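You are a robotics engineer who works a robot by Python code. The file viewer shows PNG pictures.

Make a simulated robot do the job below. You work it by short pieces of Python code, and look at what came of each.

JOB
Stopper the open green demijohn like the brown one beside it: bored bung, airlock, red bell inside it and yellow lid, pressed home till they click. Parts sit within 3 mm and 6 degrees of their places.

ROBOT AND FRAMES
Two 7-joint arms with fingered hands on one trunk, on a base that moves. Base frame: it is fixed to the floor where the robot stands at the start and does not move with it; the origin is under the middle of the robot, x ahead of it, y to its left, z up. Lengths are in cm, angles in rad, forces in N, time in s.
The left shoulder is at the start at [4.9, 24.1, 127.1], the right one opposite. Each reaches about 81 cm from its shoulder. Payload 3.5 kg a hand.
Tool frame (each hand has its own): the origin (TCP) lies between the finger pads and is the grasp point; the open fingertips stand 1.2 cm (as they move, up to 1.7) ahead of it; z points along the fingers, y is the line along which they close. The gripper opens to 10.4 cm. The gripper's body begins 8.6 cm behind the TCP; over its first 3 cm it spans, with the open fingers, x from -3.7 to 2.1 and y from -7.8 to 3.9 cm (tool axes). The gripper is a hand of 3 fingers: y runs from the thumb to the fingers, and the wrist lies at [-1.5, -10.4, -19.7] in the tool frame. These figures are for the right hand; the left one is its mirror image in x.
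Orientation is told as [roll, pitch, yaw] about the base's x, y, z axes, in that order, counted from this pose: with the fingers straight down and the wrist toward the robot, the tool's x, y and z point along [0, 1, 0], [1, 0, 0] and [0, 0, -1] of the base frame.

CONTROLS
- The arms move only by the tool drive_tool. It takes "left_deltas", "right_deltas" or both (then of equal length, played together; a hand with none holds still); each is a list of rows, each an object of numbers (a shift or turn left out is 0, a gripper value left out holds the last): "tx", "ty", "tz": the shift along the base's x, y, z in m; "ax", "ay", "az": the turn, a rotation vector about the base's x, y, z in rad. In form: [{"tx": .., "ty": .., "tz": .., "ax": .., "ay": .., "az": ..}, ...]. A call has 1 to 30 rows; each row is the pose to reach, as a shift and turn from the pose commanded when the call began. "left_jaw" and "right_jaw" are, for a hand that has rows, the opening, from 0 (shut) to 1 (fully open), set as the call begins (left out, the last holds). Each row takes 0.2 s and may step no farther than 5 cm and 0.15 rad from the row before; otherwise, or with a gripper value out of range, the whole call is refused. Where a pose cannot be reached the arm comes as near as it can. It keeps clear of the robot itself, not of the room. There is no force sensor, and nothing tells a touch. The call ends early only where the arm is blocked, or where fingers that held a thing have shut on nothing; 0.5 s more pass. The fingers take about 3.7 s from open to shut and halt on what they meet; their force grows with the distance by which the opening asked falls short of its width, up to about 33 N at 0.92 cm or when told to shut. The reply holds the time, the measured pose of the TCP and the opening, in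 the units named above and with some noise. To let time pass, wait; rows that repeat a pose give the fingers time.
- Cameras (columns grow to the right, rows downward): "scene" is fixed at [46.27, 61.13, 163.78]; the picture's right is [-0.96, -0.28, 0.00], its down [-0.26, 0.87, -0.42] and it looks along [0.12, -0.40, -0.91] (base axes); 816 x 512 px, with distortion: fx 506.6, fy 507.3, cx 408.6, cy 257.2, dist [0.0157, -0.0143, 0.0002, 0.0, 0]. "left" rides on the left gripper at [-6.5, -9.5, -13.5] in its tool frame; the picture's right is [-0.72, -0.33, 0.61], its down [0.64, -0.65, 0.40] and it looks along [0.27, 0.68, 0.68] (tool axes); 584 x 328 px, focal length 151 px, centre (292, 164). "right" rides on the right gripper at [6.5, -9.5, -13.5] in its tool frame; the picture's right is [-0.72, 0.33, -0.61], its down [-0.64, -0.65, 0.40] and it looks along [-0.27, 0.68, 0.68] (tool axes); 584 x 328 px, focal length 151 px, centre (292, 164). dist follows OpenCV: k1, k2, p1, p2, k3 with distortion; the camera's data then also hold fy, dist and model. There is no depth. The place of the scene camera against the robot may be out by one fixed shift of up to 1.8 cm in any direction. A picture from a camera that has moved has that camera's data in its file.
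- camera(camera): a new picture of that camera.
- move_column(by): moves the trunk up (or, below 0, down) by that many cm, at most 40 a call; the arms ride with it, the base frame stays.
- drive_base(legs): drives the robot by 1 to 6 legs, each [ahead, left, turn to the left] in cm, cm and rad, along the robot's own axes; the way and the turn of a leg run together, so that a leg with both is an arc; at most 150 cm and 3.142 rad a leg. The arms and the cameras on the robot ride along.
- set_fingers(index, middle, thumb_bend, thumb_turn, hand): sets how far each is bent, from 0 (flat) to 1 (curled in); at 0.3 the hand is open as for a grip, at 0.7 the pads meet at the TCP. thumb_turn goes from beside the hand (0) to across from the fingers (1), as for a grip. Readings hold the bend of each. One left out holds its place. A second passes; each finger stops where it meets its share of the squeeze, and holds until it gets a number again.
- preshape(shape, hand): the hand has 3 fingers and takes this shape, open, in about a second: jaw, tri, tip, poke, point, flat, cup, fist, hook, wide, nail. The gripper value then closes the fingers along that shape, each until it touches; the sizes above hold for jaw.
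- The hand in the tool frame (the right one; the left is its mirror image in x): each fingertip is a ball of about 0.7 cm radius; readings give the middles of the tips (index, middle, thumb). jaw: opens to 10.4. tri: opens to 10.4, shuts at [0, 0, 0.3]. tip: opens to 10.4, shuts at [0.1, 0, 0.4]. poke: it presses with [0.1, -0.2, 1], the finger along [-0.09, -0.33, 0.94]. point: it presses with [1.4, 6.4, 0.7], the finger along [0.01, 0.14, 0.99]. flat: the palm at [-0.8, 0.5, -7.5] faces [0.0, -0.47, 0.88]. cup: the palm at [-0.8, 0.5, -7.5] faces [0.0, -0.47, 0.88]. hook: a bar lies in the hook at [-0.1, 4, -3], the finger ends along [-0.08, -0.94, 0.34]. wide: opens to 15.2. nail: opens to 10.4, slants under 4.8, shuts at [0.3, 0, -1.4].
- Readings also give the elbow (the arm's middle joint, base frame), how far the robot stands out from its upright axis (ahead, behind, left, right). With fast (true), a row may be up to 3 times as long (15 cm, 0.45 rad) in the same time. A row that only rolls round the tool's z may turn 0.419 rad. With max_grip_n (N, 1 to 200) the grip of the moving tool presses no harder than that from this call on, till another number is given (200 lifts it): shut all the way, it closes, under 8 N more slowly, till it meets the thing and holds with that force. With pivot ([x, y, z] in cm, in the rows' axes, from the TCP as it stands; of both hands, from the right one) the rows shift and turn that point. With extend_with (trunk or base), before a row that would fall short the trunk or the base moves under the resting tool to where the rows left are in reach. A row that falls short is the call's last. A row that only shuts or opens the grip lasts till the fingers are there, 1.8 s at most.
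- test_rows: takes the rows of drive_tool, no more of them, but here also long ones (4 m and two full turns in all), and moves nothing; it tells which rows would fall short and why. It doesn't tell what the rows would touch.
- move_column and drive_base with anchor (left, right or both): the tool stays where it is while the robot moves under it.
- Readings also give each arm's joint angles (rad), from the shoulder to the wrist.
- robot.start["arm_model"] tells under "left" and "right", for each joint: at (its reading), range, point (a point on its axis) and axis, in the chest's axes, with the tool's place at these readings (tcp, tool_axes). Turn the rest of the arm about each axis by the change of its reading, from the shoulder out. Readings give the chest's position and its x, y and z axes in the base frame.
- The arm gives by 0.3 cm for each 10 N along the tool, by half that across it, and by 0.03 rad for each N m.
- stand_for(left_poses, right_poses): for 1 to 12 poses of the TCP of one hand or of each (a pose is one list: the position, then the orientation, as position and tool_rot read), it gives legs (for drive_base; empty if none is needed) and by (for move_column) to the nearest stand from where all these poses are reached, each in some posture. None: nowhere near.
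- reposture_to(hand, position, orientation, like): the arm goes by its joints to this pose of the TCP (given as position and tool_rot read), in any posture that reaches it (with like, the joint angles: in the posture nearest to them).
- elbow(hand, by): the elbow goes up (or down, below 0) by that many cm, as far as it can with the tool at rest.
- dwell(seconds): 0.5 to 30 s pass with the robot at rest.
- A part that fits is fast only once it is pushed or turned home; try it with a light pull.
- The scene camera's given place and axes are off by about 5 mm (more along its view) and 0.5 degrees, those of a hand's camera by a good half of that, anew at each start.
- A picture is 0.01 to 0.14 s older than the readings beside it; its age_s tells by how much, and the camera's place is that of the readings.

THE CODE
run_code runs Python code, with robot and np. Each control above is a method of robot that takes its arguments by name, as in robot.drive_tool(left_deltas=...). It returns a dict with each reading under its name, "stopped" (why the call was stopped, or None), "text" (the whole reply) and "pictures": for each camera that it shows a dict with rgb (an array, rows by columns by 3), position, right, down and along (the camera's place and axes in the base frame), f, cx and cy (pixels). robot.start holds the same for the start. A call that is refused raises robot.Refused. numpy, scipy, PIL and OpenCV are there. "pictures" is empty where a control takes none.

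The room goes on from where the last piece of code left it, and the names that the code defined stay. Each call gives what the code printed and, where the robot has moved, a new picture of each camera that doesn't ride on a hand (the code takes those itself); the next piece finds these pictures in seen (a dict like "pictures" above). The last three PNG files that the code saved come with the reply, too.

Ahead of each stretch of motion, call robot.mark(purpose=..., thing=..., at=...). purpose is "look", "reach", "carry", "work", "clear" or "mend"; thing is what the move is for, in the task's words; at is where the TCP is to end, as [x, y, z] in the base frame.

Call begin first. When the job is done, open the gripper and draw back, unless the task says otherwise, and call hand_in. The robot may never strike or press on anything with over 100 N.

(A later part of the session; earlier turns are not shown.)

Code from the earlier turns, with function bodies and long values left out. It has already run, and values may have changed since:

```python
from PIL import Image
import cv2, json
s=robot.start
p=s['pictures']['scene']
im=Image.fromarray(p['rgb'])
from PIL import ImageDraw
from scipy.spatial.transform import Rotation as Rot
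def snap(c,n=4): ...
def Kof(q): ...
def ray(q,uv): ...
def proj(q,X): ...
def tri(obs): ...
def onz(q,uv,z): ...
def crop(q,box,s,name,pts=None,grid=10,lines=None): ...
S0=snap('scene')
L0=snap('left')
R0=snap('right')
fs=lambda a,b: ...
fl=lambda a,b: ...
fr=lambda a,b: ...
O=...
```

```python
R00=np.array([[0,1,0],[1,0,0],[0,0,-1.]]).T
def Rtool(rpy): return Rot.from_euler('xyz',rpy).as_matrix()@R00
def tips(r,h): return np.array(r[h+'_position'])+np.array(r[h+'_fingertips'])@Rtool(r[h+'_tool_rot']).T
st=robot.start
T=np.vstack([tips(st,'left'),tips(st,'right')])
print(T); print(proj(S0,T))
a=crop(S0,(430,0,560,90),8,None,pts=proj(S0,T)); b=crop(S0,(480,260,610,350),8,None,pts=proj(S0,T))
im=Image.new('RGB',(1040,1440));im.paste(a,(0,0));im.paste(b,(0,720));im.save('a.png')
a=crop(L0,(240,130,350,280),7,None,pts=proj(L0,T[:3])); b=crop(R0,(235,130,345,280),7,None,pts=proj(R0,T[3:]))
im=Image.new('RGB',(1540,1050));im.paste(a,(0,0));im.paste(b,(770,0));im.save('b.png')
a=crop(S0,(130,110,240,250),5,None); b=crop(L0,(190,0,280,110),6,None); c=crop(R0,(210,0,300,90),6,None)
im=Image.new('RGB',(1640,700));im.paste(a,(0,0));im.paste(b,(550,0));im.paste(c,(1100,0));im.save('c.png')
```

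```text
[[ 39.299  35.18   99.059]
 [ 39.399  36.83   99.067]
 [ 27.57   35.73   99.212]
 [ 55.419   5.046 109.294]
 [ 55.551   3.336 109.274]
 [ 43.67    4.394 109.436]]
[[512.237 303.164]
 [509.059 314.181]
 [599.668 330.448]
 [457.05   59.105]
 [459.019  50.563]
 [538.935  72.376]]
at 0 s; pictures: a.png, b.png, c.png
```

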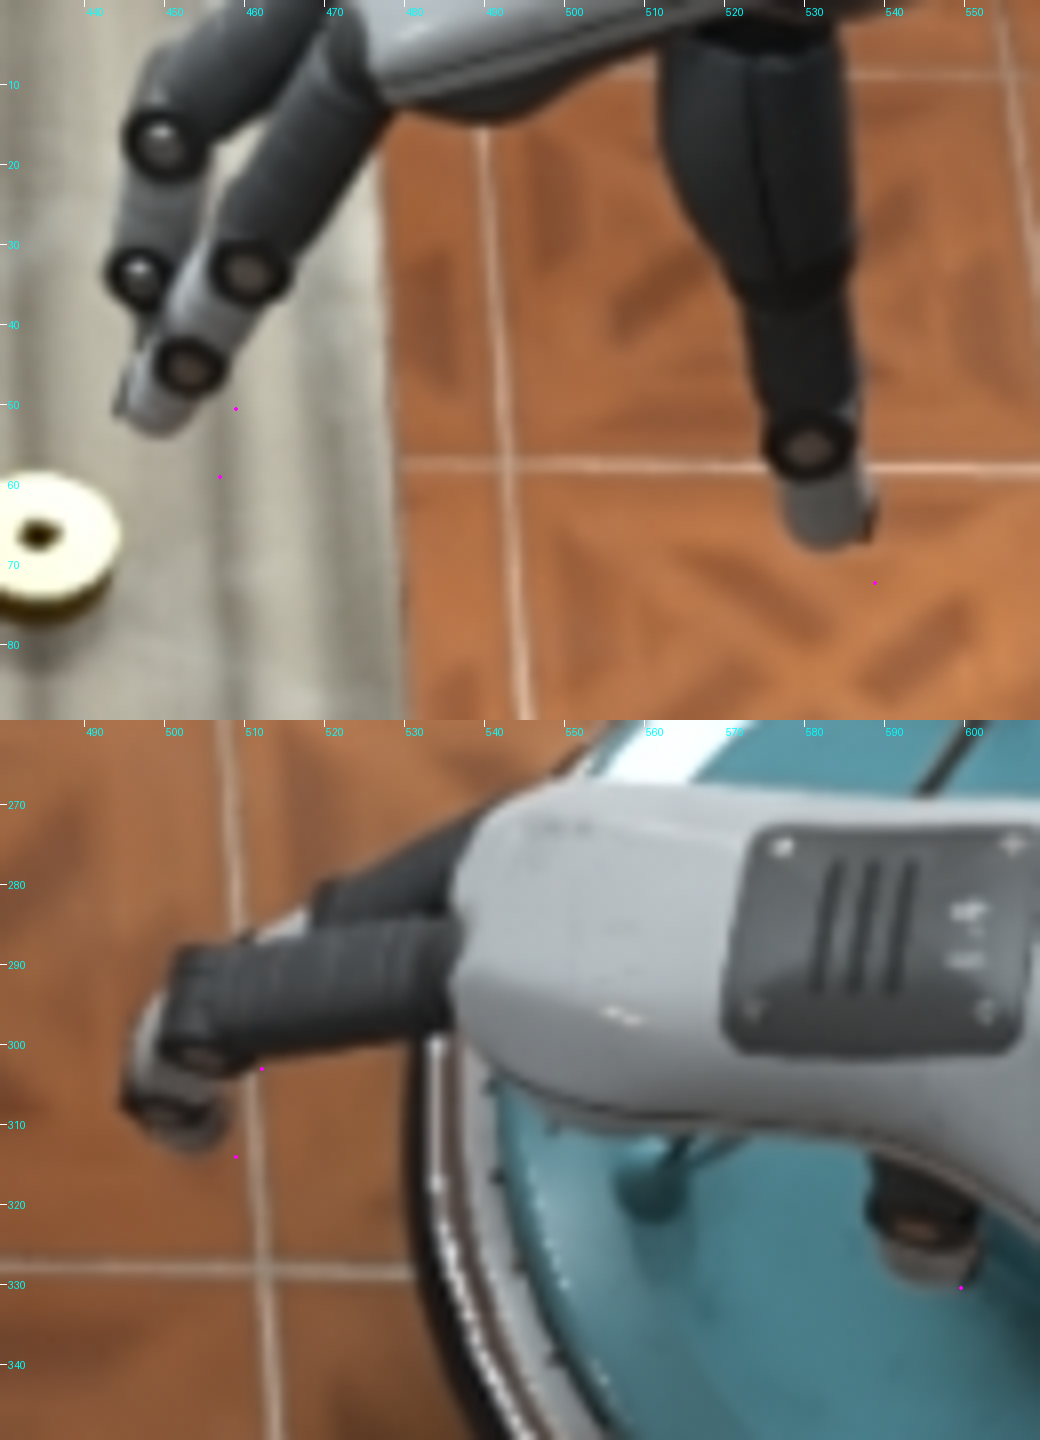

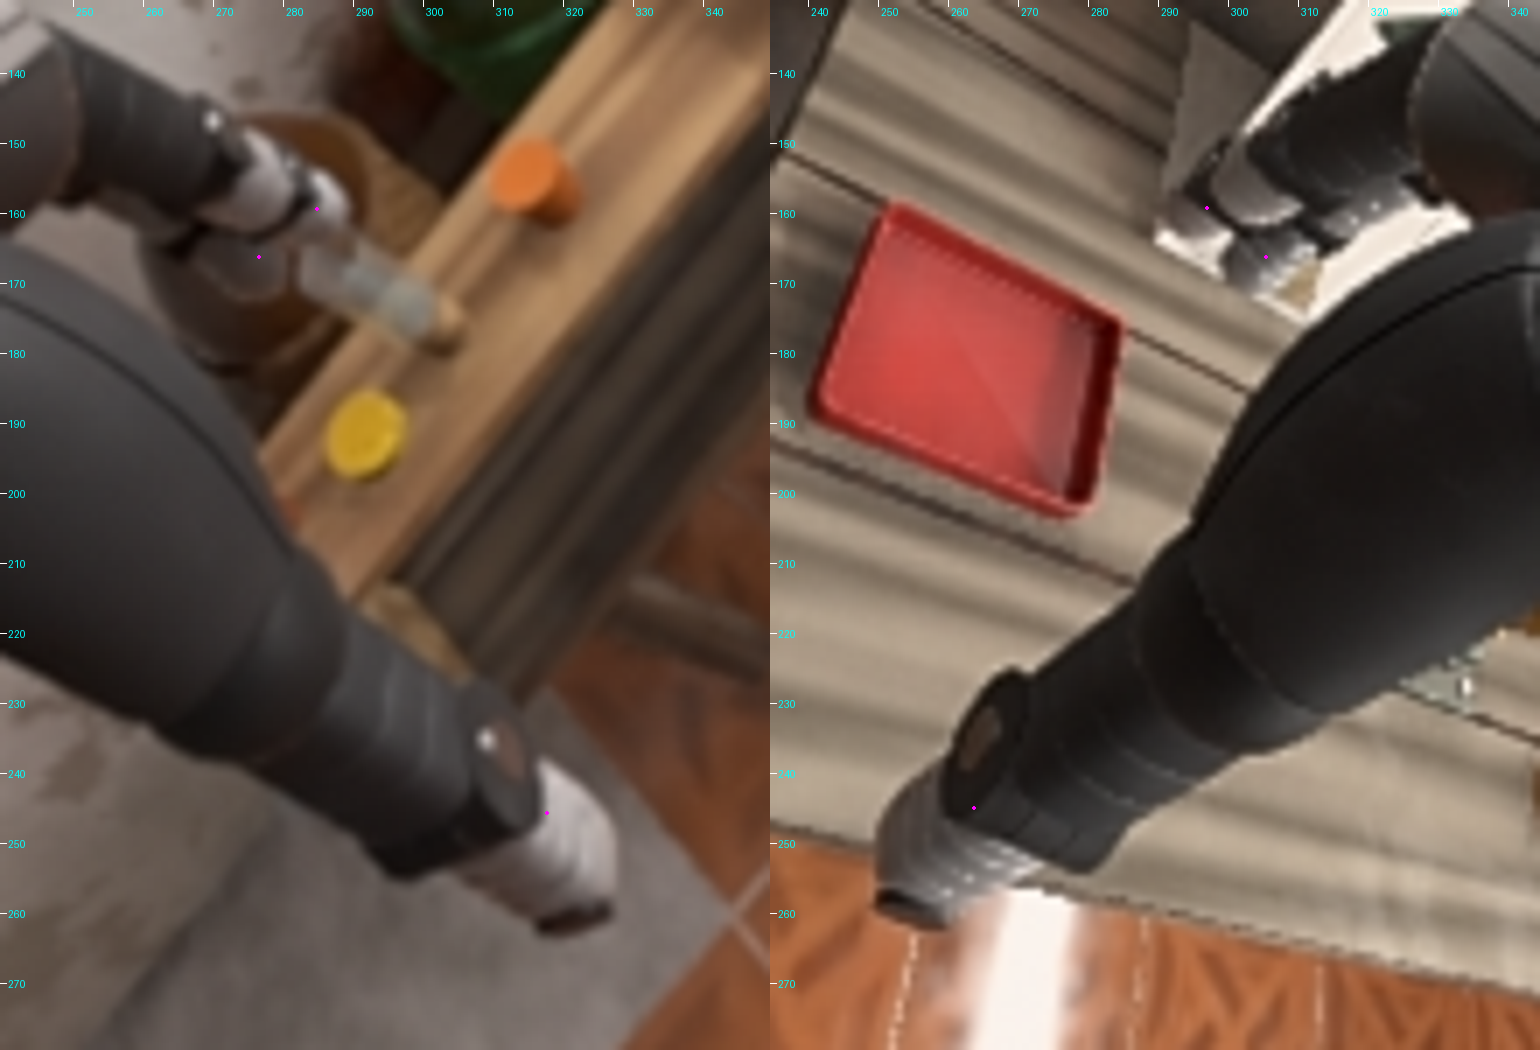

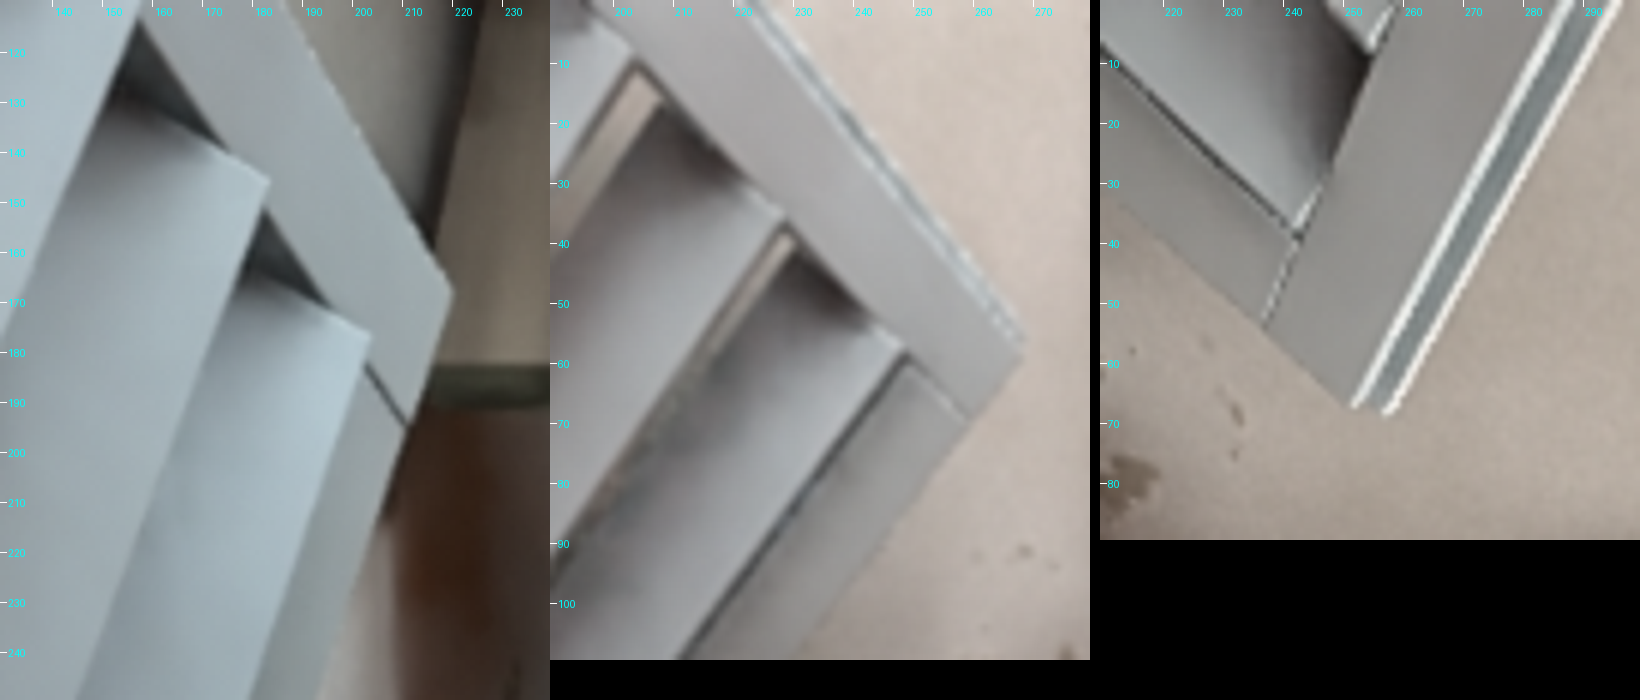

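```python
from scipy.optimize import least_squares
from scipy.ndimage import map_coordinates, gaussian_filter
S0['cam']='scene';L0['cam']='left';R0['cam']='right'
FS=[(845,492),(1016,494),(1028,657),(845,656),(843,845),(1041,848),(1238,850),(1437,853),(1005,352),(1161,353),(1318,355),(996,228),(1143,231),(1290,232),(987,116),(1126,118),(1266,119),(1404,120)]
FL=[(1322,452),(1564,530),(1223,569),(1424,680),(1126,679),(1293,822),(1036,778)]
FR=[(148,856),(331,637),(416,873),(604,886),(745,897),(855,905)]
for q,F,s in[(S0,FS,2),(L0,FL,3),(R0,FR,3)]:
    print(np.array([onz(q,(a/s-.5,b/s-.5),0)[:2] for a,b in F]).round(1).tolist())
print(tri([(S0,(130+410/5-.5,110+426/5-.5)),(L0,(190+(970-550)/6-.5,420/6-.5)),(R0,(210+(1263-1100)/6-.5,326/6-.5))]))
print(tri([(S0,(130+453/5-.5,110+293/5-.5)),(L0,(190+(1022-550)/6-.5,355/6-.5)),(R0,(210+(1353-1100)/6-.5,407/6-.5))]))
print('table',tri([(S0,(972/2,372/2)),(L0,(1312/3,268/3)),(R0,(588/3,716/3))]))
print('table',tri([(S0,(432/2,365/2)),(L0,(900/3,231/3)),(R0,(772/3,320/3))]))
print('card',tri([(S0,(651/2,191/2)),(L0,(1096/3,84/3)),(R0,(870/3,491/3))]))
```

```text
[[64.1, -17.0], [34.5, -25.2], [26.5, 3.9], [55.9, 12.4], [48.0, 41.5], [18.6, 33.3], [-10.5, 25.0], [-39.9, 16.9], [42.7, -54.3], [14.0, -62.5], [-14.8, -70.4], [50.7, -83.3], [21.8, -90.9], [-6.9, -98.9], [59.1, -112.7], [30.1, -120.5], [1.1, -128.7], [-27.5, -136.7]]
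[[62.2, -15.8], [33.3, -23.7], [54.1, 13.1], [25.4, 5.3], [46.4, 42.2], [17.2, 34.5], [39.4, 70.4]]
[[17.4, 34.2], [46.6, 42.5], [25.3, 5.4], [33.0, -23.4], [40.7, -52.8], [48.6, -82.5]]
(array([86.014, 30.634, 97.08 ]), [array([3.3, 4.3]), array([-0.6,  0.5]), array([3.3, 0.1])])
(array([87.029, 25.823, 96.887]), [array([2.6, 4.7]), array([-0.3,  0.1]), array([ 2.7, -0.2])])
table (array([45.898,  5.929, 79.592]), [array([4.2, 4.9]), array([-1.5, -1.8]), array([ 4.4, -1.6])])
table (array([97.272, 19.658, 79.303]), [array([2. , 3.7]), array([-0.7, -0. ]), array([1.8, 0.3])])
card (array([84.09 , -6.271, 79.75 ]), [array([1.4, 4.7]), array([-0.4, -0.1]), array([ 2.2, -0.1])])
at 0 s; pictures: none, as the robot has not moved
```

```python
CAL={c:np.zeros(6) for c in['scene','left','right']}
def cor(q,c=None):
    c=CAL[q['cam']] if c is None else c
    M=np.stack([q['right'],q['down'],q['along']],1).astype(float)
    U,_,Vt=np.linalg.svd(M);M=U@Vt
    o=dict(q);o['position']=np.array(q['position'])+M@c[:3]
    M2=M@Rot.from_rotvec(c[3:6]).as_matrix()
    o['right'],o['down'],o['along']=M2.T
    return o
# refine tile crossings by fitting the two grout lines
def refine_cross(q,uv,ang=np.radians(15.4),Ls=(3,11)):
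    g=q['rgb'].astype(float)[...,2]
    X=onz(q,uv,0)
    for it in range(3):
        lines=[]
        for a in(ang,ang+np.pi/2):
            d=np.array([np.cos(a),np.sin(a),0]);P=[]
            for t in np.r_[np.linspace(-Ls[1],-Ls[0],14),np.linspace(Ls[0],Ls[1],14)]:
                p=proj(q,X+d*t)[0];p2=proj(q,X+d*(t+.1))[0];tt=(p2-p)/np.linalg.norm(p2-p);n=np.array([-tt[1],tt[0]])
                ss=np.linspace(-2.5,2.5,21);pp=p+ss[:,None]*n
                v=map_coordinates(g,[pp[:,1],pp[:,0]],order=1,mode='nearest')
                v=v-np.linspace(v[0],v[-1],21)
                if v.max()<12: continue
                w=np.clip(v-.4*v.max(),0,None);P.append(p+n*(w@ss)/w.sum())
            P=np.array(P,np.float32)
            l=cv2.fitLine(P,cv2.DIST_L1,0,.001,.001).ravel();lines.append(l)
        A=np.array([[l[1],-l[0]] for l in lines]);b=np.array([l[1]*l[2]-l[0]*l[3] for l in lines])
        u=np.linalg.solve(A,b);X=onz(q,u,0)
    return u
ang=np.radians(15.4);U=np.array([np.cos(ang),np.sin(ang)]);V=np.array([-U[1],U[0]])
TILE=[]
for q,F,s in[(S0,FS,2),(L0,FL,3),(R0,FR,3)]:
    for a,b in F:
        if (a,b) in[(845,492),(1005,352),(1036,778)]: continue
        u0=np.array((a/s-.5,b/s-.5))
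        try:u=refine_cross(q,u0)
        except Exception as e: print('x',u0);continue
        X=onz(q,u,0)[:2]-(25.4,5.3)
        ij=np.round([X@U/30,X@V/30]);print(q['cam'],u.round(2),(u-u0).round(2),ij)
        TILE.append((q,u,ij))
```

```text
scene [506.49 246.78] [-1.01  0.28] [ 0. -1.]
scene [512.52 328.37] [-0.98  0.37] [ 0. -0.]
scene [421.93 326.96] [-0.07 -0.54] [ 1. -0.]
scene [421.62 421.66] [ 0.62 -0.34] [1. 1.]
scene [519.59 423.21] [-0.41 -0.29] [0. 1.]
scene [617.91 424.99] [-0.59  0.49] [-1.  1.]
scene [716.53 426.86] [-1.47  0.86] [-2.  1.]
scene [580.44 176.69] [0.44 0.69] [-1. -2.]
scene [659.8  177.97] [1.3  0.97] [-2. -2.]
scene [496.88 113.01] [-0.62 -0.49] [ 0. -3.]
scene [571.09 113.96] [ 0.09 -1.04] [-1. -3.]
scene [645.7  115.08] [ 1.2  -0.42] [-2. -3.]
scene [492.9  57.6] [-0.1  0.1] [ 0. -4.]
scene [562.88  58.46] [ 0.38 -0.04] [-1. -4.]
scene [633.15  59.32] [0.65 0.32] [-2. -4.]
scene [701.66  60.11] [0.16 0.61] [-3. -4.]
left [440.07 150.08] [-0.1  -0.08] [ 1. -1.]
left [520.56 176.52] [-0.27  0.36] [-0. -1.]
left [406.39 188.73] [-0.77 -0.44] [ 1. -0.]
left [473.86 226.16] [-0.31 -0.  ] [0. 0.]
left [374.41 225.44] [-0.43 -0.39] [1. 1.]
left [430.17 272.58] [-0.33 -0.92] [0. 1.]
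right [ 48.44 284.62] [-0.4  -0.21] [0. 1.]
right [109.94 212.35] [0.1  0.52] [1. 1.]
right [137.7  290.73] [-0.47  0.23] [-0.  0.]
right [200.7  295.02] [-0.13  0.19] [-0. -1.]
right [247.2  298.31] [-0.63 -0.19] [-0. -2.]
right [283.15 300.52] [-1.35 -0.65] [-0. -3.]
at 0 s; pictures: none, as the robot has not moved
```

```python
def sheet(items,name,cols=3):
    ims=[crop(*i[:3],None,**(i[3] if len(i)>3 else {})) for i in items]
    W=max(i.width for i in ims);H=max(i.height for i in ims);rows=(len(ims)+cols-1)//cols
    im=Image.new('RGB',(W*min(cols,len(ims)),H*rows))
    for k,i in enumerate(ims): im.paste(i,(W*(k%cols),H*(k//cols)))
    im.save(name)
sheet([(S0,(352,338,396,382),12),(S0,(343,425,387,469),12),(S0,(251,207,295,251),12),(R0,(58,82,102,126),12),(R0,(97,0,141,44),12),(R0,(0,52,44,96),12)],'a.png')
sheet([(S0,(355,228,399,272),12),(S0,(354,384,398,428),12),(S0,(207,335,265,393),9),(R0,(170,138,214,182),12),(R0,(24,82,68,126),12),(R0,(108,114,152,158),12)],'b.png')
```

```text
at 0 s; pictures: a.png, b.png
```

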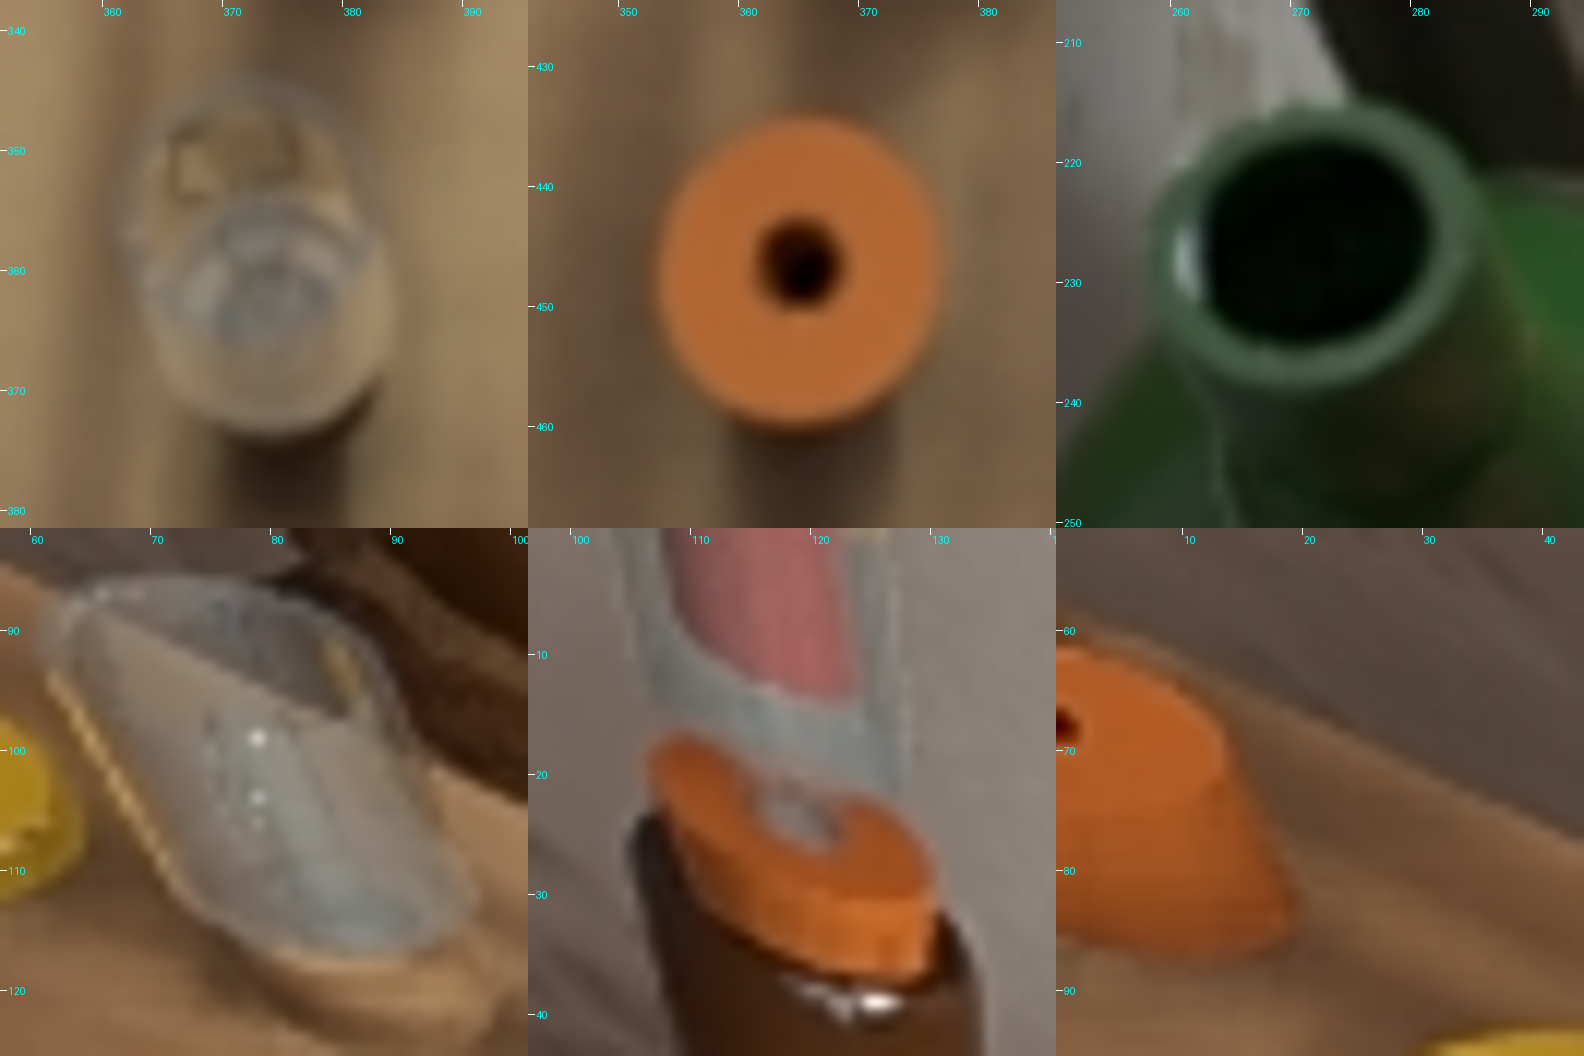

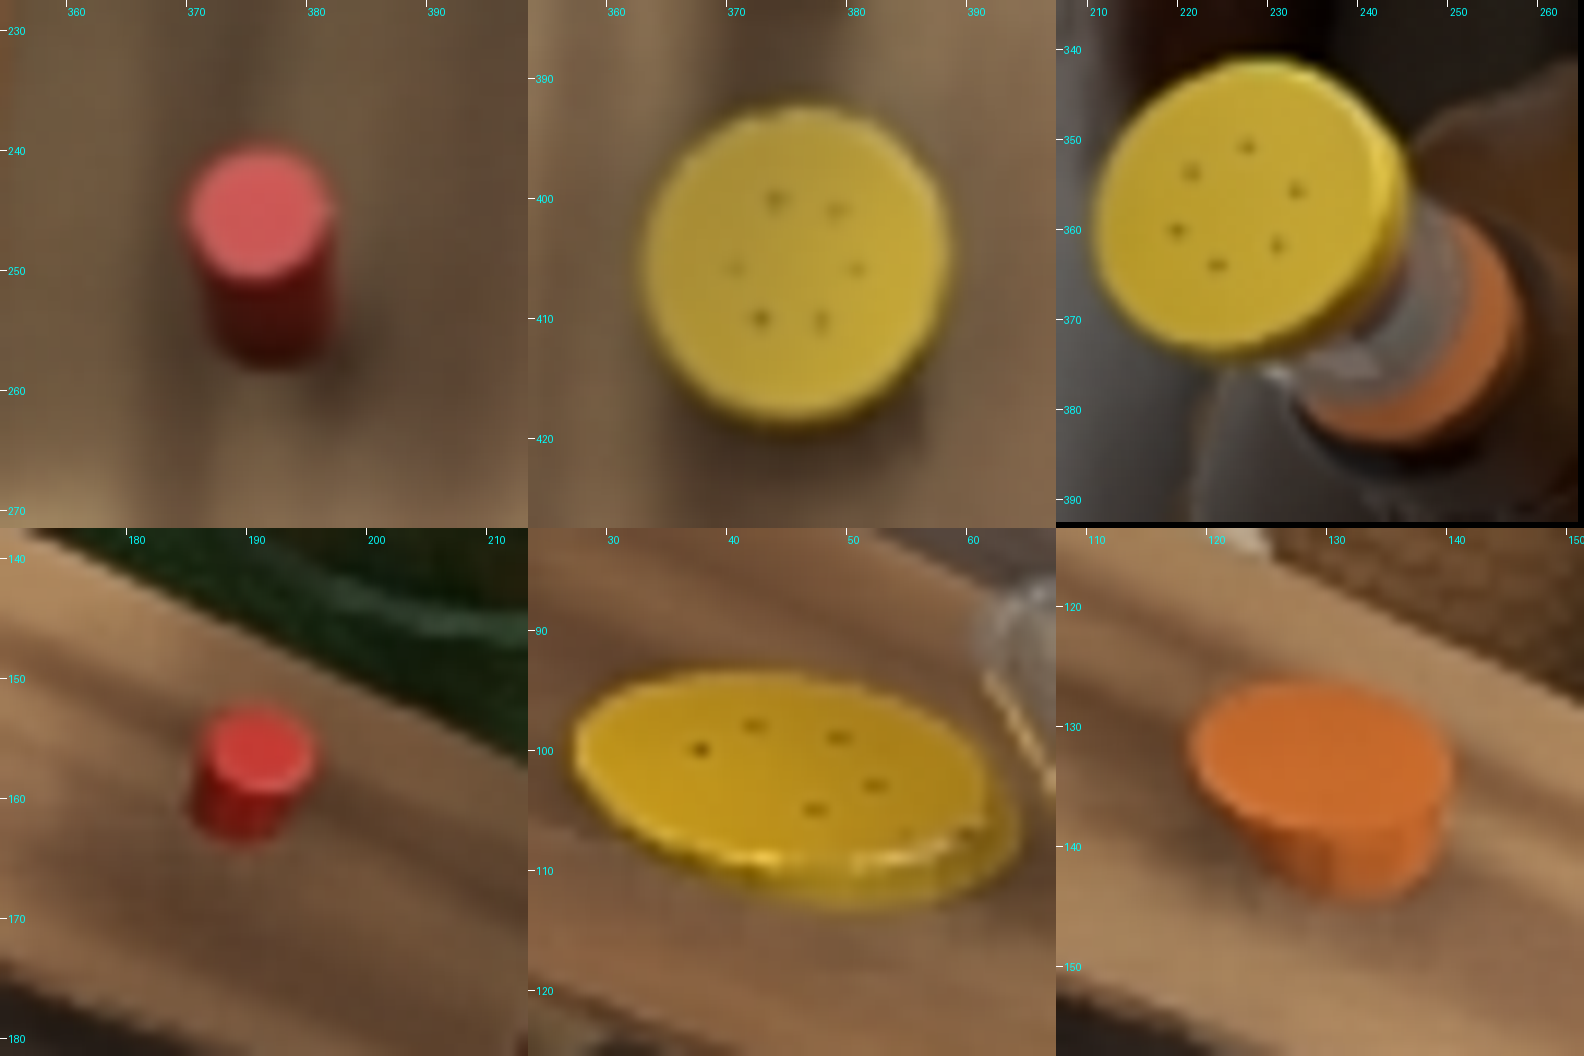

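```python
O['neck']=[(S0,(272.1,226.6)),(L0,fl(289,121)),(R0,fr(1314,584))]
O['bell']=[(S0,(376.0,245.2)),(L0,fl(680,318)),(R0,(191.1,156.0))]
O['solid']=[(S0,fs(893,583)),(L0,fl(481,601)),(R0,(129.5,132.6))]
O['lid']=[(S0,(376.0,405.4)),(L0,fl(296,892)),(R0,(45.0,101.5))]
O['bung']=[(S0,(365.1,446.7)),(R0,(-1.3,67.9))]
O['airtop']=[(S0,(372.3,355.0)),(R0,(75.5,93.5))]
O['brownbung']=[(S0,(245.0,370.5)),(R0,(118.7,23.6))]
O['shut']=[(S0,(130+410/5-.5,110+426/5-.5)),(L0,(190+(970-550)/6-.5,420/6-.5)),(R0,(210+(1263-1100)/6-.5,326/6-.5))]
O['t1']=[(S0,(972/2-.5,372/2-.5)),(L0,(1312/3-.5,268/3-.5)),(R0,(588/3-.5,716/3-.5))]
O['card']=[(S0,(651/2-.5,191/2-.5)),(L0,(1096/3-.5,84/3-.5)),(R0,(870/3-.5,491/3-.5))]
SIG={'neck':.3,'bell':.25,'solid':.3,'lid':.25}
KN=[(S0,(532.6,63.0),T[5],1.),(S0,(450.3,49.3),T[3],1.),(S0,(594.5,325),T[2],1.2),(S0,(503,308.5),T[1],1.2)]
def BA(verbose=True):
    names=list(O);cams=list(CAL)
    x0=np.r_[np.concatenate([CAL[c] for c in cams]),25.4,5.3,ang,30,np.concatenate([tri([(cor(q),u) for q,u in O[n]])[0] for n in names])]
    def res(x):
        C={c:x[6*i:6*i+6] for i,c in enumerate(cams)};t=x[18:22];P=x[22:].reshape(-1,3);r=[];cache={}
        def cq(q):
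            if id(q) not in cache: cache[id(q)]=cor(q,C[q['cam']])
            return cache[id(q)]
        for c in cams: r+=list(C[c][:3]/(1.0 if c=='scene' else .2))+list(C[c][3:]/(.007 if c=='scene' else .005))
        u=np.array([np.cos(t[2]),np.sin(t[2])]);v=np.array([-u[1],u[0]])
        for q,uv,ij in TILE: r+=list((proj(cq(q),np.r_[t[:2]+t[3]*(ij[0]*u+ij[1]*v),0])[0]-uv)/.25)
        for n,X in zip(names,P):
            for q,uv in O[n]: r+=list((proj(cq(q),X)[0]-uv)/SIG.get(n,.8))
        for q,uv,X,s in KN: r+=list((proj(cq(q),X)[0]-uv)/s)
        return np.array(r)
    s=least_squares(res,x0,loss='soft_l1',x_scale='jac');x=s.x
    sd=np.sqrt(np.diag(np.linalg.inv(s.jac.T@s.jac)))
    for i,c in enumerate(cams): CAL[c]=x[6*i:6*i+6];print(c,CAL[c][:3],np.degrees(CAL[c][3:]),'sd',sd[6*i:6*i+3])
    print(x[18:22],'rms',np.sqrt(np.mean(s.fun**2)),'tile',np.abs(s.fun[18:18+2*len(TILE)]).max()*.25)
    out={}
    for k,(n,X) in enumerate(zip(names,x[22:].reshape(-1,3))):
        out[n]=X;print(n,X,sd[22+3*k:25+3*k].round(2),[(proj(cor(q),X)[0]-uv).round(1).tolist() for q,uv in O[n]])
    return out
PT=BA()
```

```text
scene [0.689 0.776 1.142] [-0.08   0.321  0.155] sd [0.166 0.111 0.229]
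left [-0.089  0.025  0.077] [-0.061  0.269 -0.262] sd [0.154 0.134 0.145]
right [ 0.617 -0.021  0.307] [-0.042 -0.113 -0.214] sd [0.15  0.141 0.167]
[25.266  4.759  0.265 30.013] rms 0.7841420432600095 tile 1.710406760608521
neck [79.172 28.055 85.228] [0.16 0.16 0.18] [[-0.0, 0.0], [0.2, -0.1], [-0.0, -0.1]]
bell [63.075 21.662 74.558] [0.12 0.13 0.18] [[0.0, -0.1], [-0.1, 0.1], [0.0, 0.0]]
solid [58.356 35.208 74.597] [0.12 0.14 0.19] [[0.2, 0.2], [-0.1, -0.3], [0.1, -0.0]]
lid [54.242 49.89  72.315] [0.13 0.15 0.16] [[0.1, -0.0], [-0.2, 0.2], [0.1, -0.0]]
bung [54.001 56.844 74.406] [0.21 0.21 0.31] [[-1.2, -0.4], [-0.6, 0.7]]
shelf_far [69.816 14.849 71.362] [0.25 0.26 0.48] [[0.1, 0.2], [-0.6, -0.1], [0.2, 0.5]]
shelf_near [59.689 11.773 70.777] [0.24 0.29 0.51] [[0.0, -0.0], [-0.0, 0.0]]
airtop [56.4   43.535 80.633] [0.15 0.17 0.26] [[0.2, 0.1], [0.2, -0.2]]
brownbung [73.144 52.249 86.741] [0.2  0.2  0.26] [[-0.3, -0.3], [-0.6, 0.3]]
shut [84.828 30.547 97.064] [0.23 0.21 0.23] [[-0.1, -0.5], [0.1, 0.4], [-0.7, 0.0]]
t1 [45.62   6.009 79.622] [0.15 0.21 0.34] [[0.3, 0.4], [-0.2, -0.2], [0.4, 0.1]]
card [82.253 -5.179 81.086] [0.32 0.34 0.41] [[-0.1, 0.4], [-0.0, -0.5], [0.1, 0.3]]
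at 0 s; pictures: none, as the robot has not moved
```

```python
for q in(L0,R0): q['cx']=291.5;q['cy']=163.5
PT=BA()
TP=None
u=np.array([np.cos(.265),np.sin(.265)]);v=np.array([-u[1],u[0]])
for q,uv,ij in TILE:
    X=onz(cor(q),uv,0)[:2]-30*(ij[0]*u+ij[1]*v);print(q['cam'],ij,X.round(2))
```

```text
scene [0.728 0.768 1.203] [-0.081  0.31   0.153] sd [0.167 0.109 0.23 ]
left [-0.178 -0.042  0.07 ] [ 0.03   0.225 -0.292] sd [0.172 0.13  0.141]
right [ 0.477 -0.036  0.425] [ 0.028 -0.19  -0.157] sd [0.147 0.147 0.177]
[25.273  4.744  0.265 30.   ] rms 0.7671971760429661 tile 1.719117871884464
neck [79.16  28.016 85.17 ] [0.16 0.17 0.18] [[-0.0, 0.0], [0.3, -0.1], [-0.0, -0.2]]
bell [63.057 21.634 74.523] [0.12 0.14 0.18] [[0.0, -0.1], [-0.1, 0.1], [0.0, -0.0]]
solid [58.335 35.185 74.58 ] [0.12 0.14 0.19] [[0.2, 0.3], [-0.1, -0.4], [0.1, -0.0]]
lid [54.217 49.864 72.333] [0.13 0.15 0.17] [[0.1, 0.0], [-0.3, 0.1], [0.1, 0.0]]
bung [53.976 56.812 74.445] [0.21 0.21 0.31] [[-1.2, -0.4], [-0.6, 0.7]]
shelf_far [69.806 14.808 71.301] [0.25 0.26 0.47] [[0.1, 0.2], [-0.6, -0.1], [0.2, 0.5]]
shelf_near [59.673 11.754 70.761] [0.24 0.29 0.52] [[0.0, -0.0], [-0.0, 0.0]]
airtop [56.376 43.511 80.637] [0.15 0.17 0.26] [[0.2, 0.1], [0.2, -0.2]]
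brownbung [73.11  52.219 86.732] [0.2  0.2  0.26] [[-0.3, -0.3], [-0.6, 0.3]]
shut [84.81  30.509 97.02 ] [0.22 0.21 0.24] [[-0.1, -0.6], [0.2, 0.5], [-0.6, -0.1]]
t1 [45.612  6.038 79.69 ] [0.15 0.22 0.35] [[0.3, 0.3], [-0.2, -0.1], [0.4, 0.1]]
card [82.237 -5.228 81.04 ] [0.32 0.34 0.39] [[-0.1, 0.3], [0.0, -0.3], [0.1, 0.1]]
scene [ 0. -1.] [25.28  4.79]
scene [ 0. -0.] [25.27  4.76]
scene [ 1. -0.] [25.27  4.78]
scene [1. 1.] [25.25  4.74]
scene [0. 1.] [25.26  4.71]
scene [-1.  1.] [25.26  4.7 ]
scene [-2.  1.] [25.25  4.72]
scene [-1. -2.] [25.29  4.75]
scene [-2. -2.] [25.28  4.84]
scene [ 0. -3.] [25.3   4.71]
scene [-1. -3.] [25.33  4.71]
scene [-2. -3.] [25.27  4.79]
scene [ 0. -4.] [25.31  4.74]
scene [-1. -4.] [25.34  4.73]
scene [-2. -4.] [25.3   4.72]
scene [-3. -4.] [26.04  4.87]
left [ 1. -1.] [25.34  4.75]
left [-0. -1.] [25.28  4.72]
left [ 1. -0.] [25.31  4.8 ]
left [0. 0.] [25.26  4.76]
left [1. 1.] [25.28  4.84]
left [0. 1.] [25.24  4.78]
right [0. 1.] [25.27  4.71]
right [1. 1.] [25.29  4.74]
right [-0.  0.] [25.26  4.75]
right [-0. -1.] [25.28  4.7 ]
right [-0. -2.] [25.22  4.74]
right [-0. -3.] [25.34  4.83]
at 0 s; pictures: none, as the robot has not moved
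```

```python
TILE=[t for t in TILE if not(t[0] is S0 and tuple(t[2])==(-3,-4))]
A0=.265;U=np.array([np.cos(A0),np.sin(A0),0]);V=np.array([-U[1],U[0],0]);Z=np.array([0,0,1.])
room=lambda X:np.array([X@U,X@V,X[2]])
S=cor(S0);L=cor(L0);R=cor(R0)
for k in PT: print(k,room(PT[k]))
print('shutter bottom',[room(onz(S,p,97)) for p in[(211.5,194.7),(192.5,249),(150,375),(105,505)]])
print('slat',room(tri([(S,(130+372/5-.5,110+335/5-.5)),(L,(190+(906-550)/6-.5,350/6-.5)),(R,(210+(1296-1100)/6-.5,230/6-.5))])[0]))
print('slat2',room(tri([(S,(130+269/5-.5,110+180/5-.5)),(L,(190+(786-550)/6-.5,217/6-.5)),(R,(210+(1368-1100)/6-.5,50/6-.5))])[0]))
print('bench feet',room(onz(L,(1145/3,560/3),0)),room(onz(L,(1050/3,678/3),0)),'table foot',room(onz(L,(1280/3,537/3),0)))
print('brown lid',tri([(S,(226.3,357.8)),({'position':PT['brownbung'],'right':np.array([1,0,0.]),'down':np.array([0,1,0.]),'along':Z,'f':100,'cx':0,'cy':0},(0,0))]))
def circ(c,r,ax=Z,n=72):
    ax=np.array(ax,float);ax=ax/np.linalg.norm(ax);a=np.cross([0,1,0],ax);a/=np.linalg.norm(a);b=np.cross(ax,a);t=np.linspace(0,2*np.pi,n+1)
    return np.array(c)+r*(np.cos(t)[:,None]*a+np.sin(t)[:,None]*b)
def model(q,top,prof,ax=Z):
    ax=np.array(ax,float)/np.linalg.norm(ax)
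    return [proj(q,circ(np.array(top)-ax*d,r,ax)) for d,r in prof]
def view(q,top,prof,ax=Z,w=44,s=12,extra=[]):
    m=model(q,top,prof,ax);c=(np.vstack(m).min(0)+np.vstack(m).max(0))/2;x,y=int(c[0]-w/2),int(c[1]-w/2)
    return (q,(x,y,x+w,y+w),s,{'lines':m+extra})
PT['bung']=onz(S,(365.0,446.9),74.55)
PR={'bung':[(0,1.95),(0,.58),(3.3,1.6)],'bell':[(0,1.15),(3.3,1.15)],'lid':[(0,2.2),(1.1,2.2)],'air':[(0,1.8),(6.3,1.8),(2,.6),(9.4,1.5)],'neck':[(0,1.7),(0,2.35)]}
sheet([view(q,PT[n],PR[m]) for n,m in[('solid','bung'),('bell','bell')] for q in(S,L,R)],'a.png')
sheet([view(q,PT[n],PR[m]) for n,m in[('lid','lid'),('airtop','air')] for q in(S,L,R)],'b.png')
sheet([view(q,PT[n],PR[m]) for n,m in[('neck','neck'),('bung','bung')] for q in(S,L,R)],'c.png')
YAW=A0+np.radians(55)
poses=[list(PT['bung']-Z*.8)+[0,0,YAW],list(PT['lid'])+[0,0,YAW],list(PT['bell'])+[0,0,YAW],list(PT['neck'])+[0,0,YAW],list(PT['neck']+Z*16)+[0,0,YAW]]
print(robot.stand_for(right_poses=[[float(x) for x in p] for p in poses])['text'])
```

```text
neck [83.734  6.306 85.17 ]
bell [66.522  4.363 74.523]
solid [65.513 18.678 74.58 ]
lid [65.384 33.924 72.333]
bung [66.972 40.692 74.445]
shelf_far [71.248 -3.992 71.301]
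shelf_near [60.668 -4.285 70.761]
airtop [65.804 27.227 80.637]
brownbung [84.234 31.248 86.732]
shut [89.84   7.232 97.02 ]
t1 [45.601 -6.119 79.69 ]
card [ 77.997 -26.585  81.04 ]
shutter bottom [array([89.817,  7.317, 97.   ]), array([90.923, 16.34 , 97.   ]), array([92.886, 34.17 , 97.   ]), array([94.67 , 49.075, 97.   ])]
slat [ 89.232   7.281 101.88 ]
slat2 [ 89.223   7.295 109.042]
bench feet [67.096  4.88   0.   ] [66.163 39.214  0.   ] table foot [ 51.261 -12.792   0.   ]
brown lid (array([73.128, 52.276, 94.938]), [array([ 0.3, -0.4]), array([0.2, 0.7])])
legs: [[22.5, 30.0, 0.0]]
by: -20.0
at 0 s; pictures: scene, a.png, b.png, c.png
```

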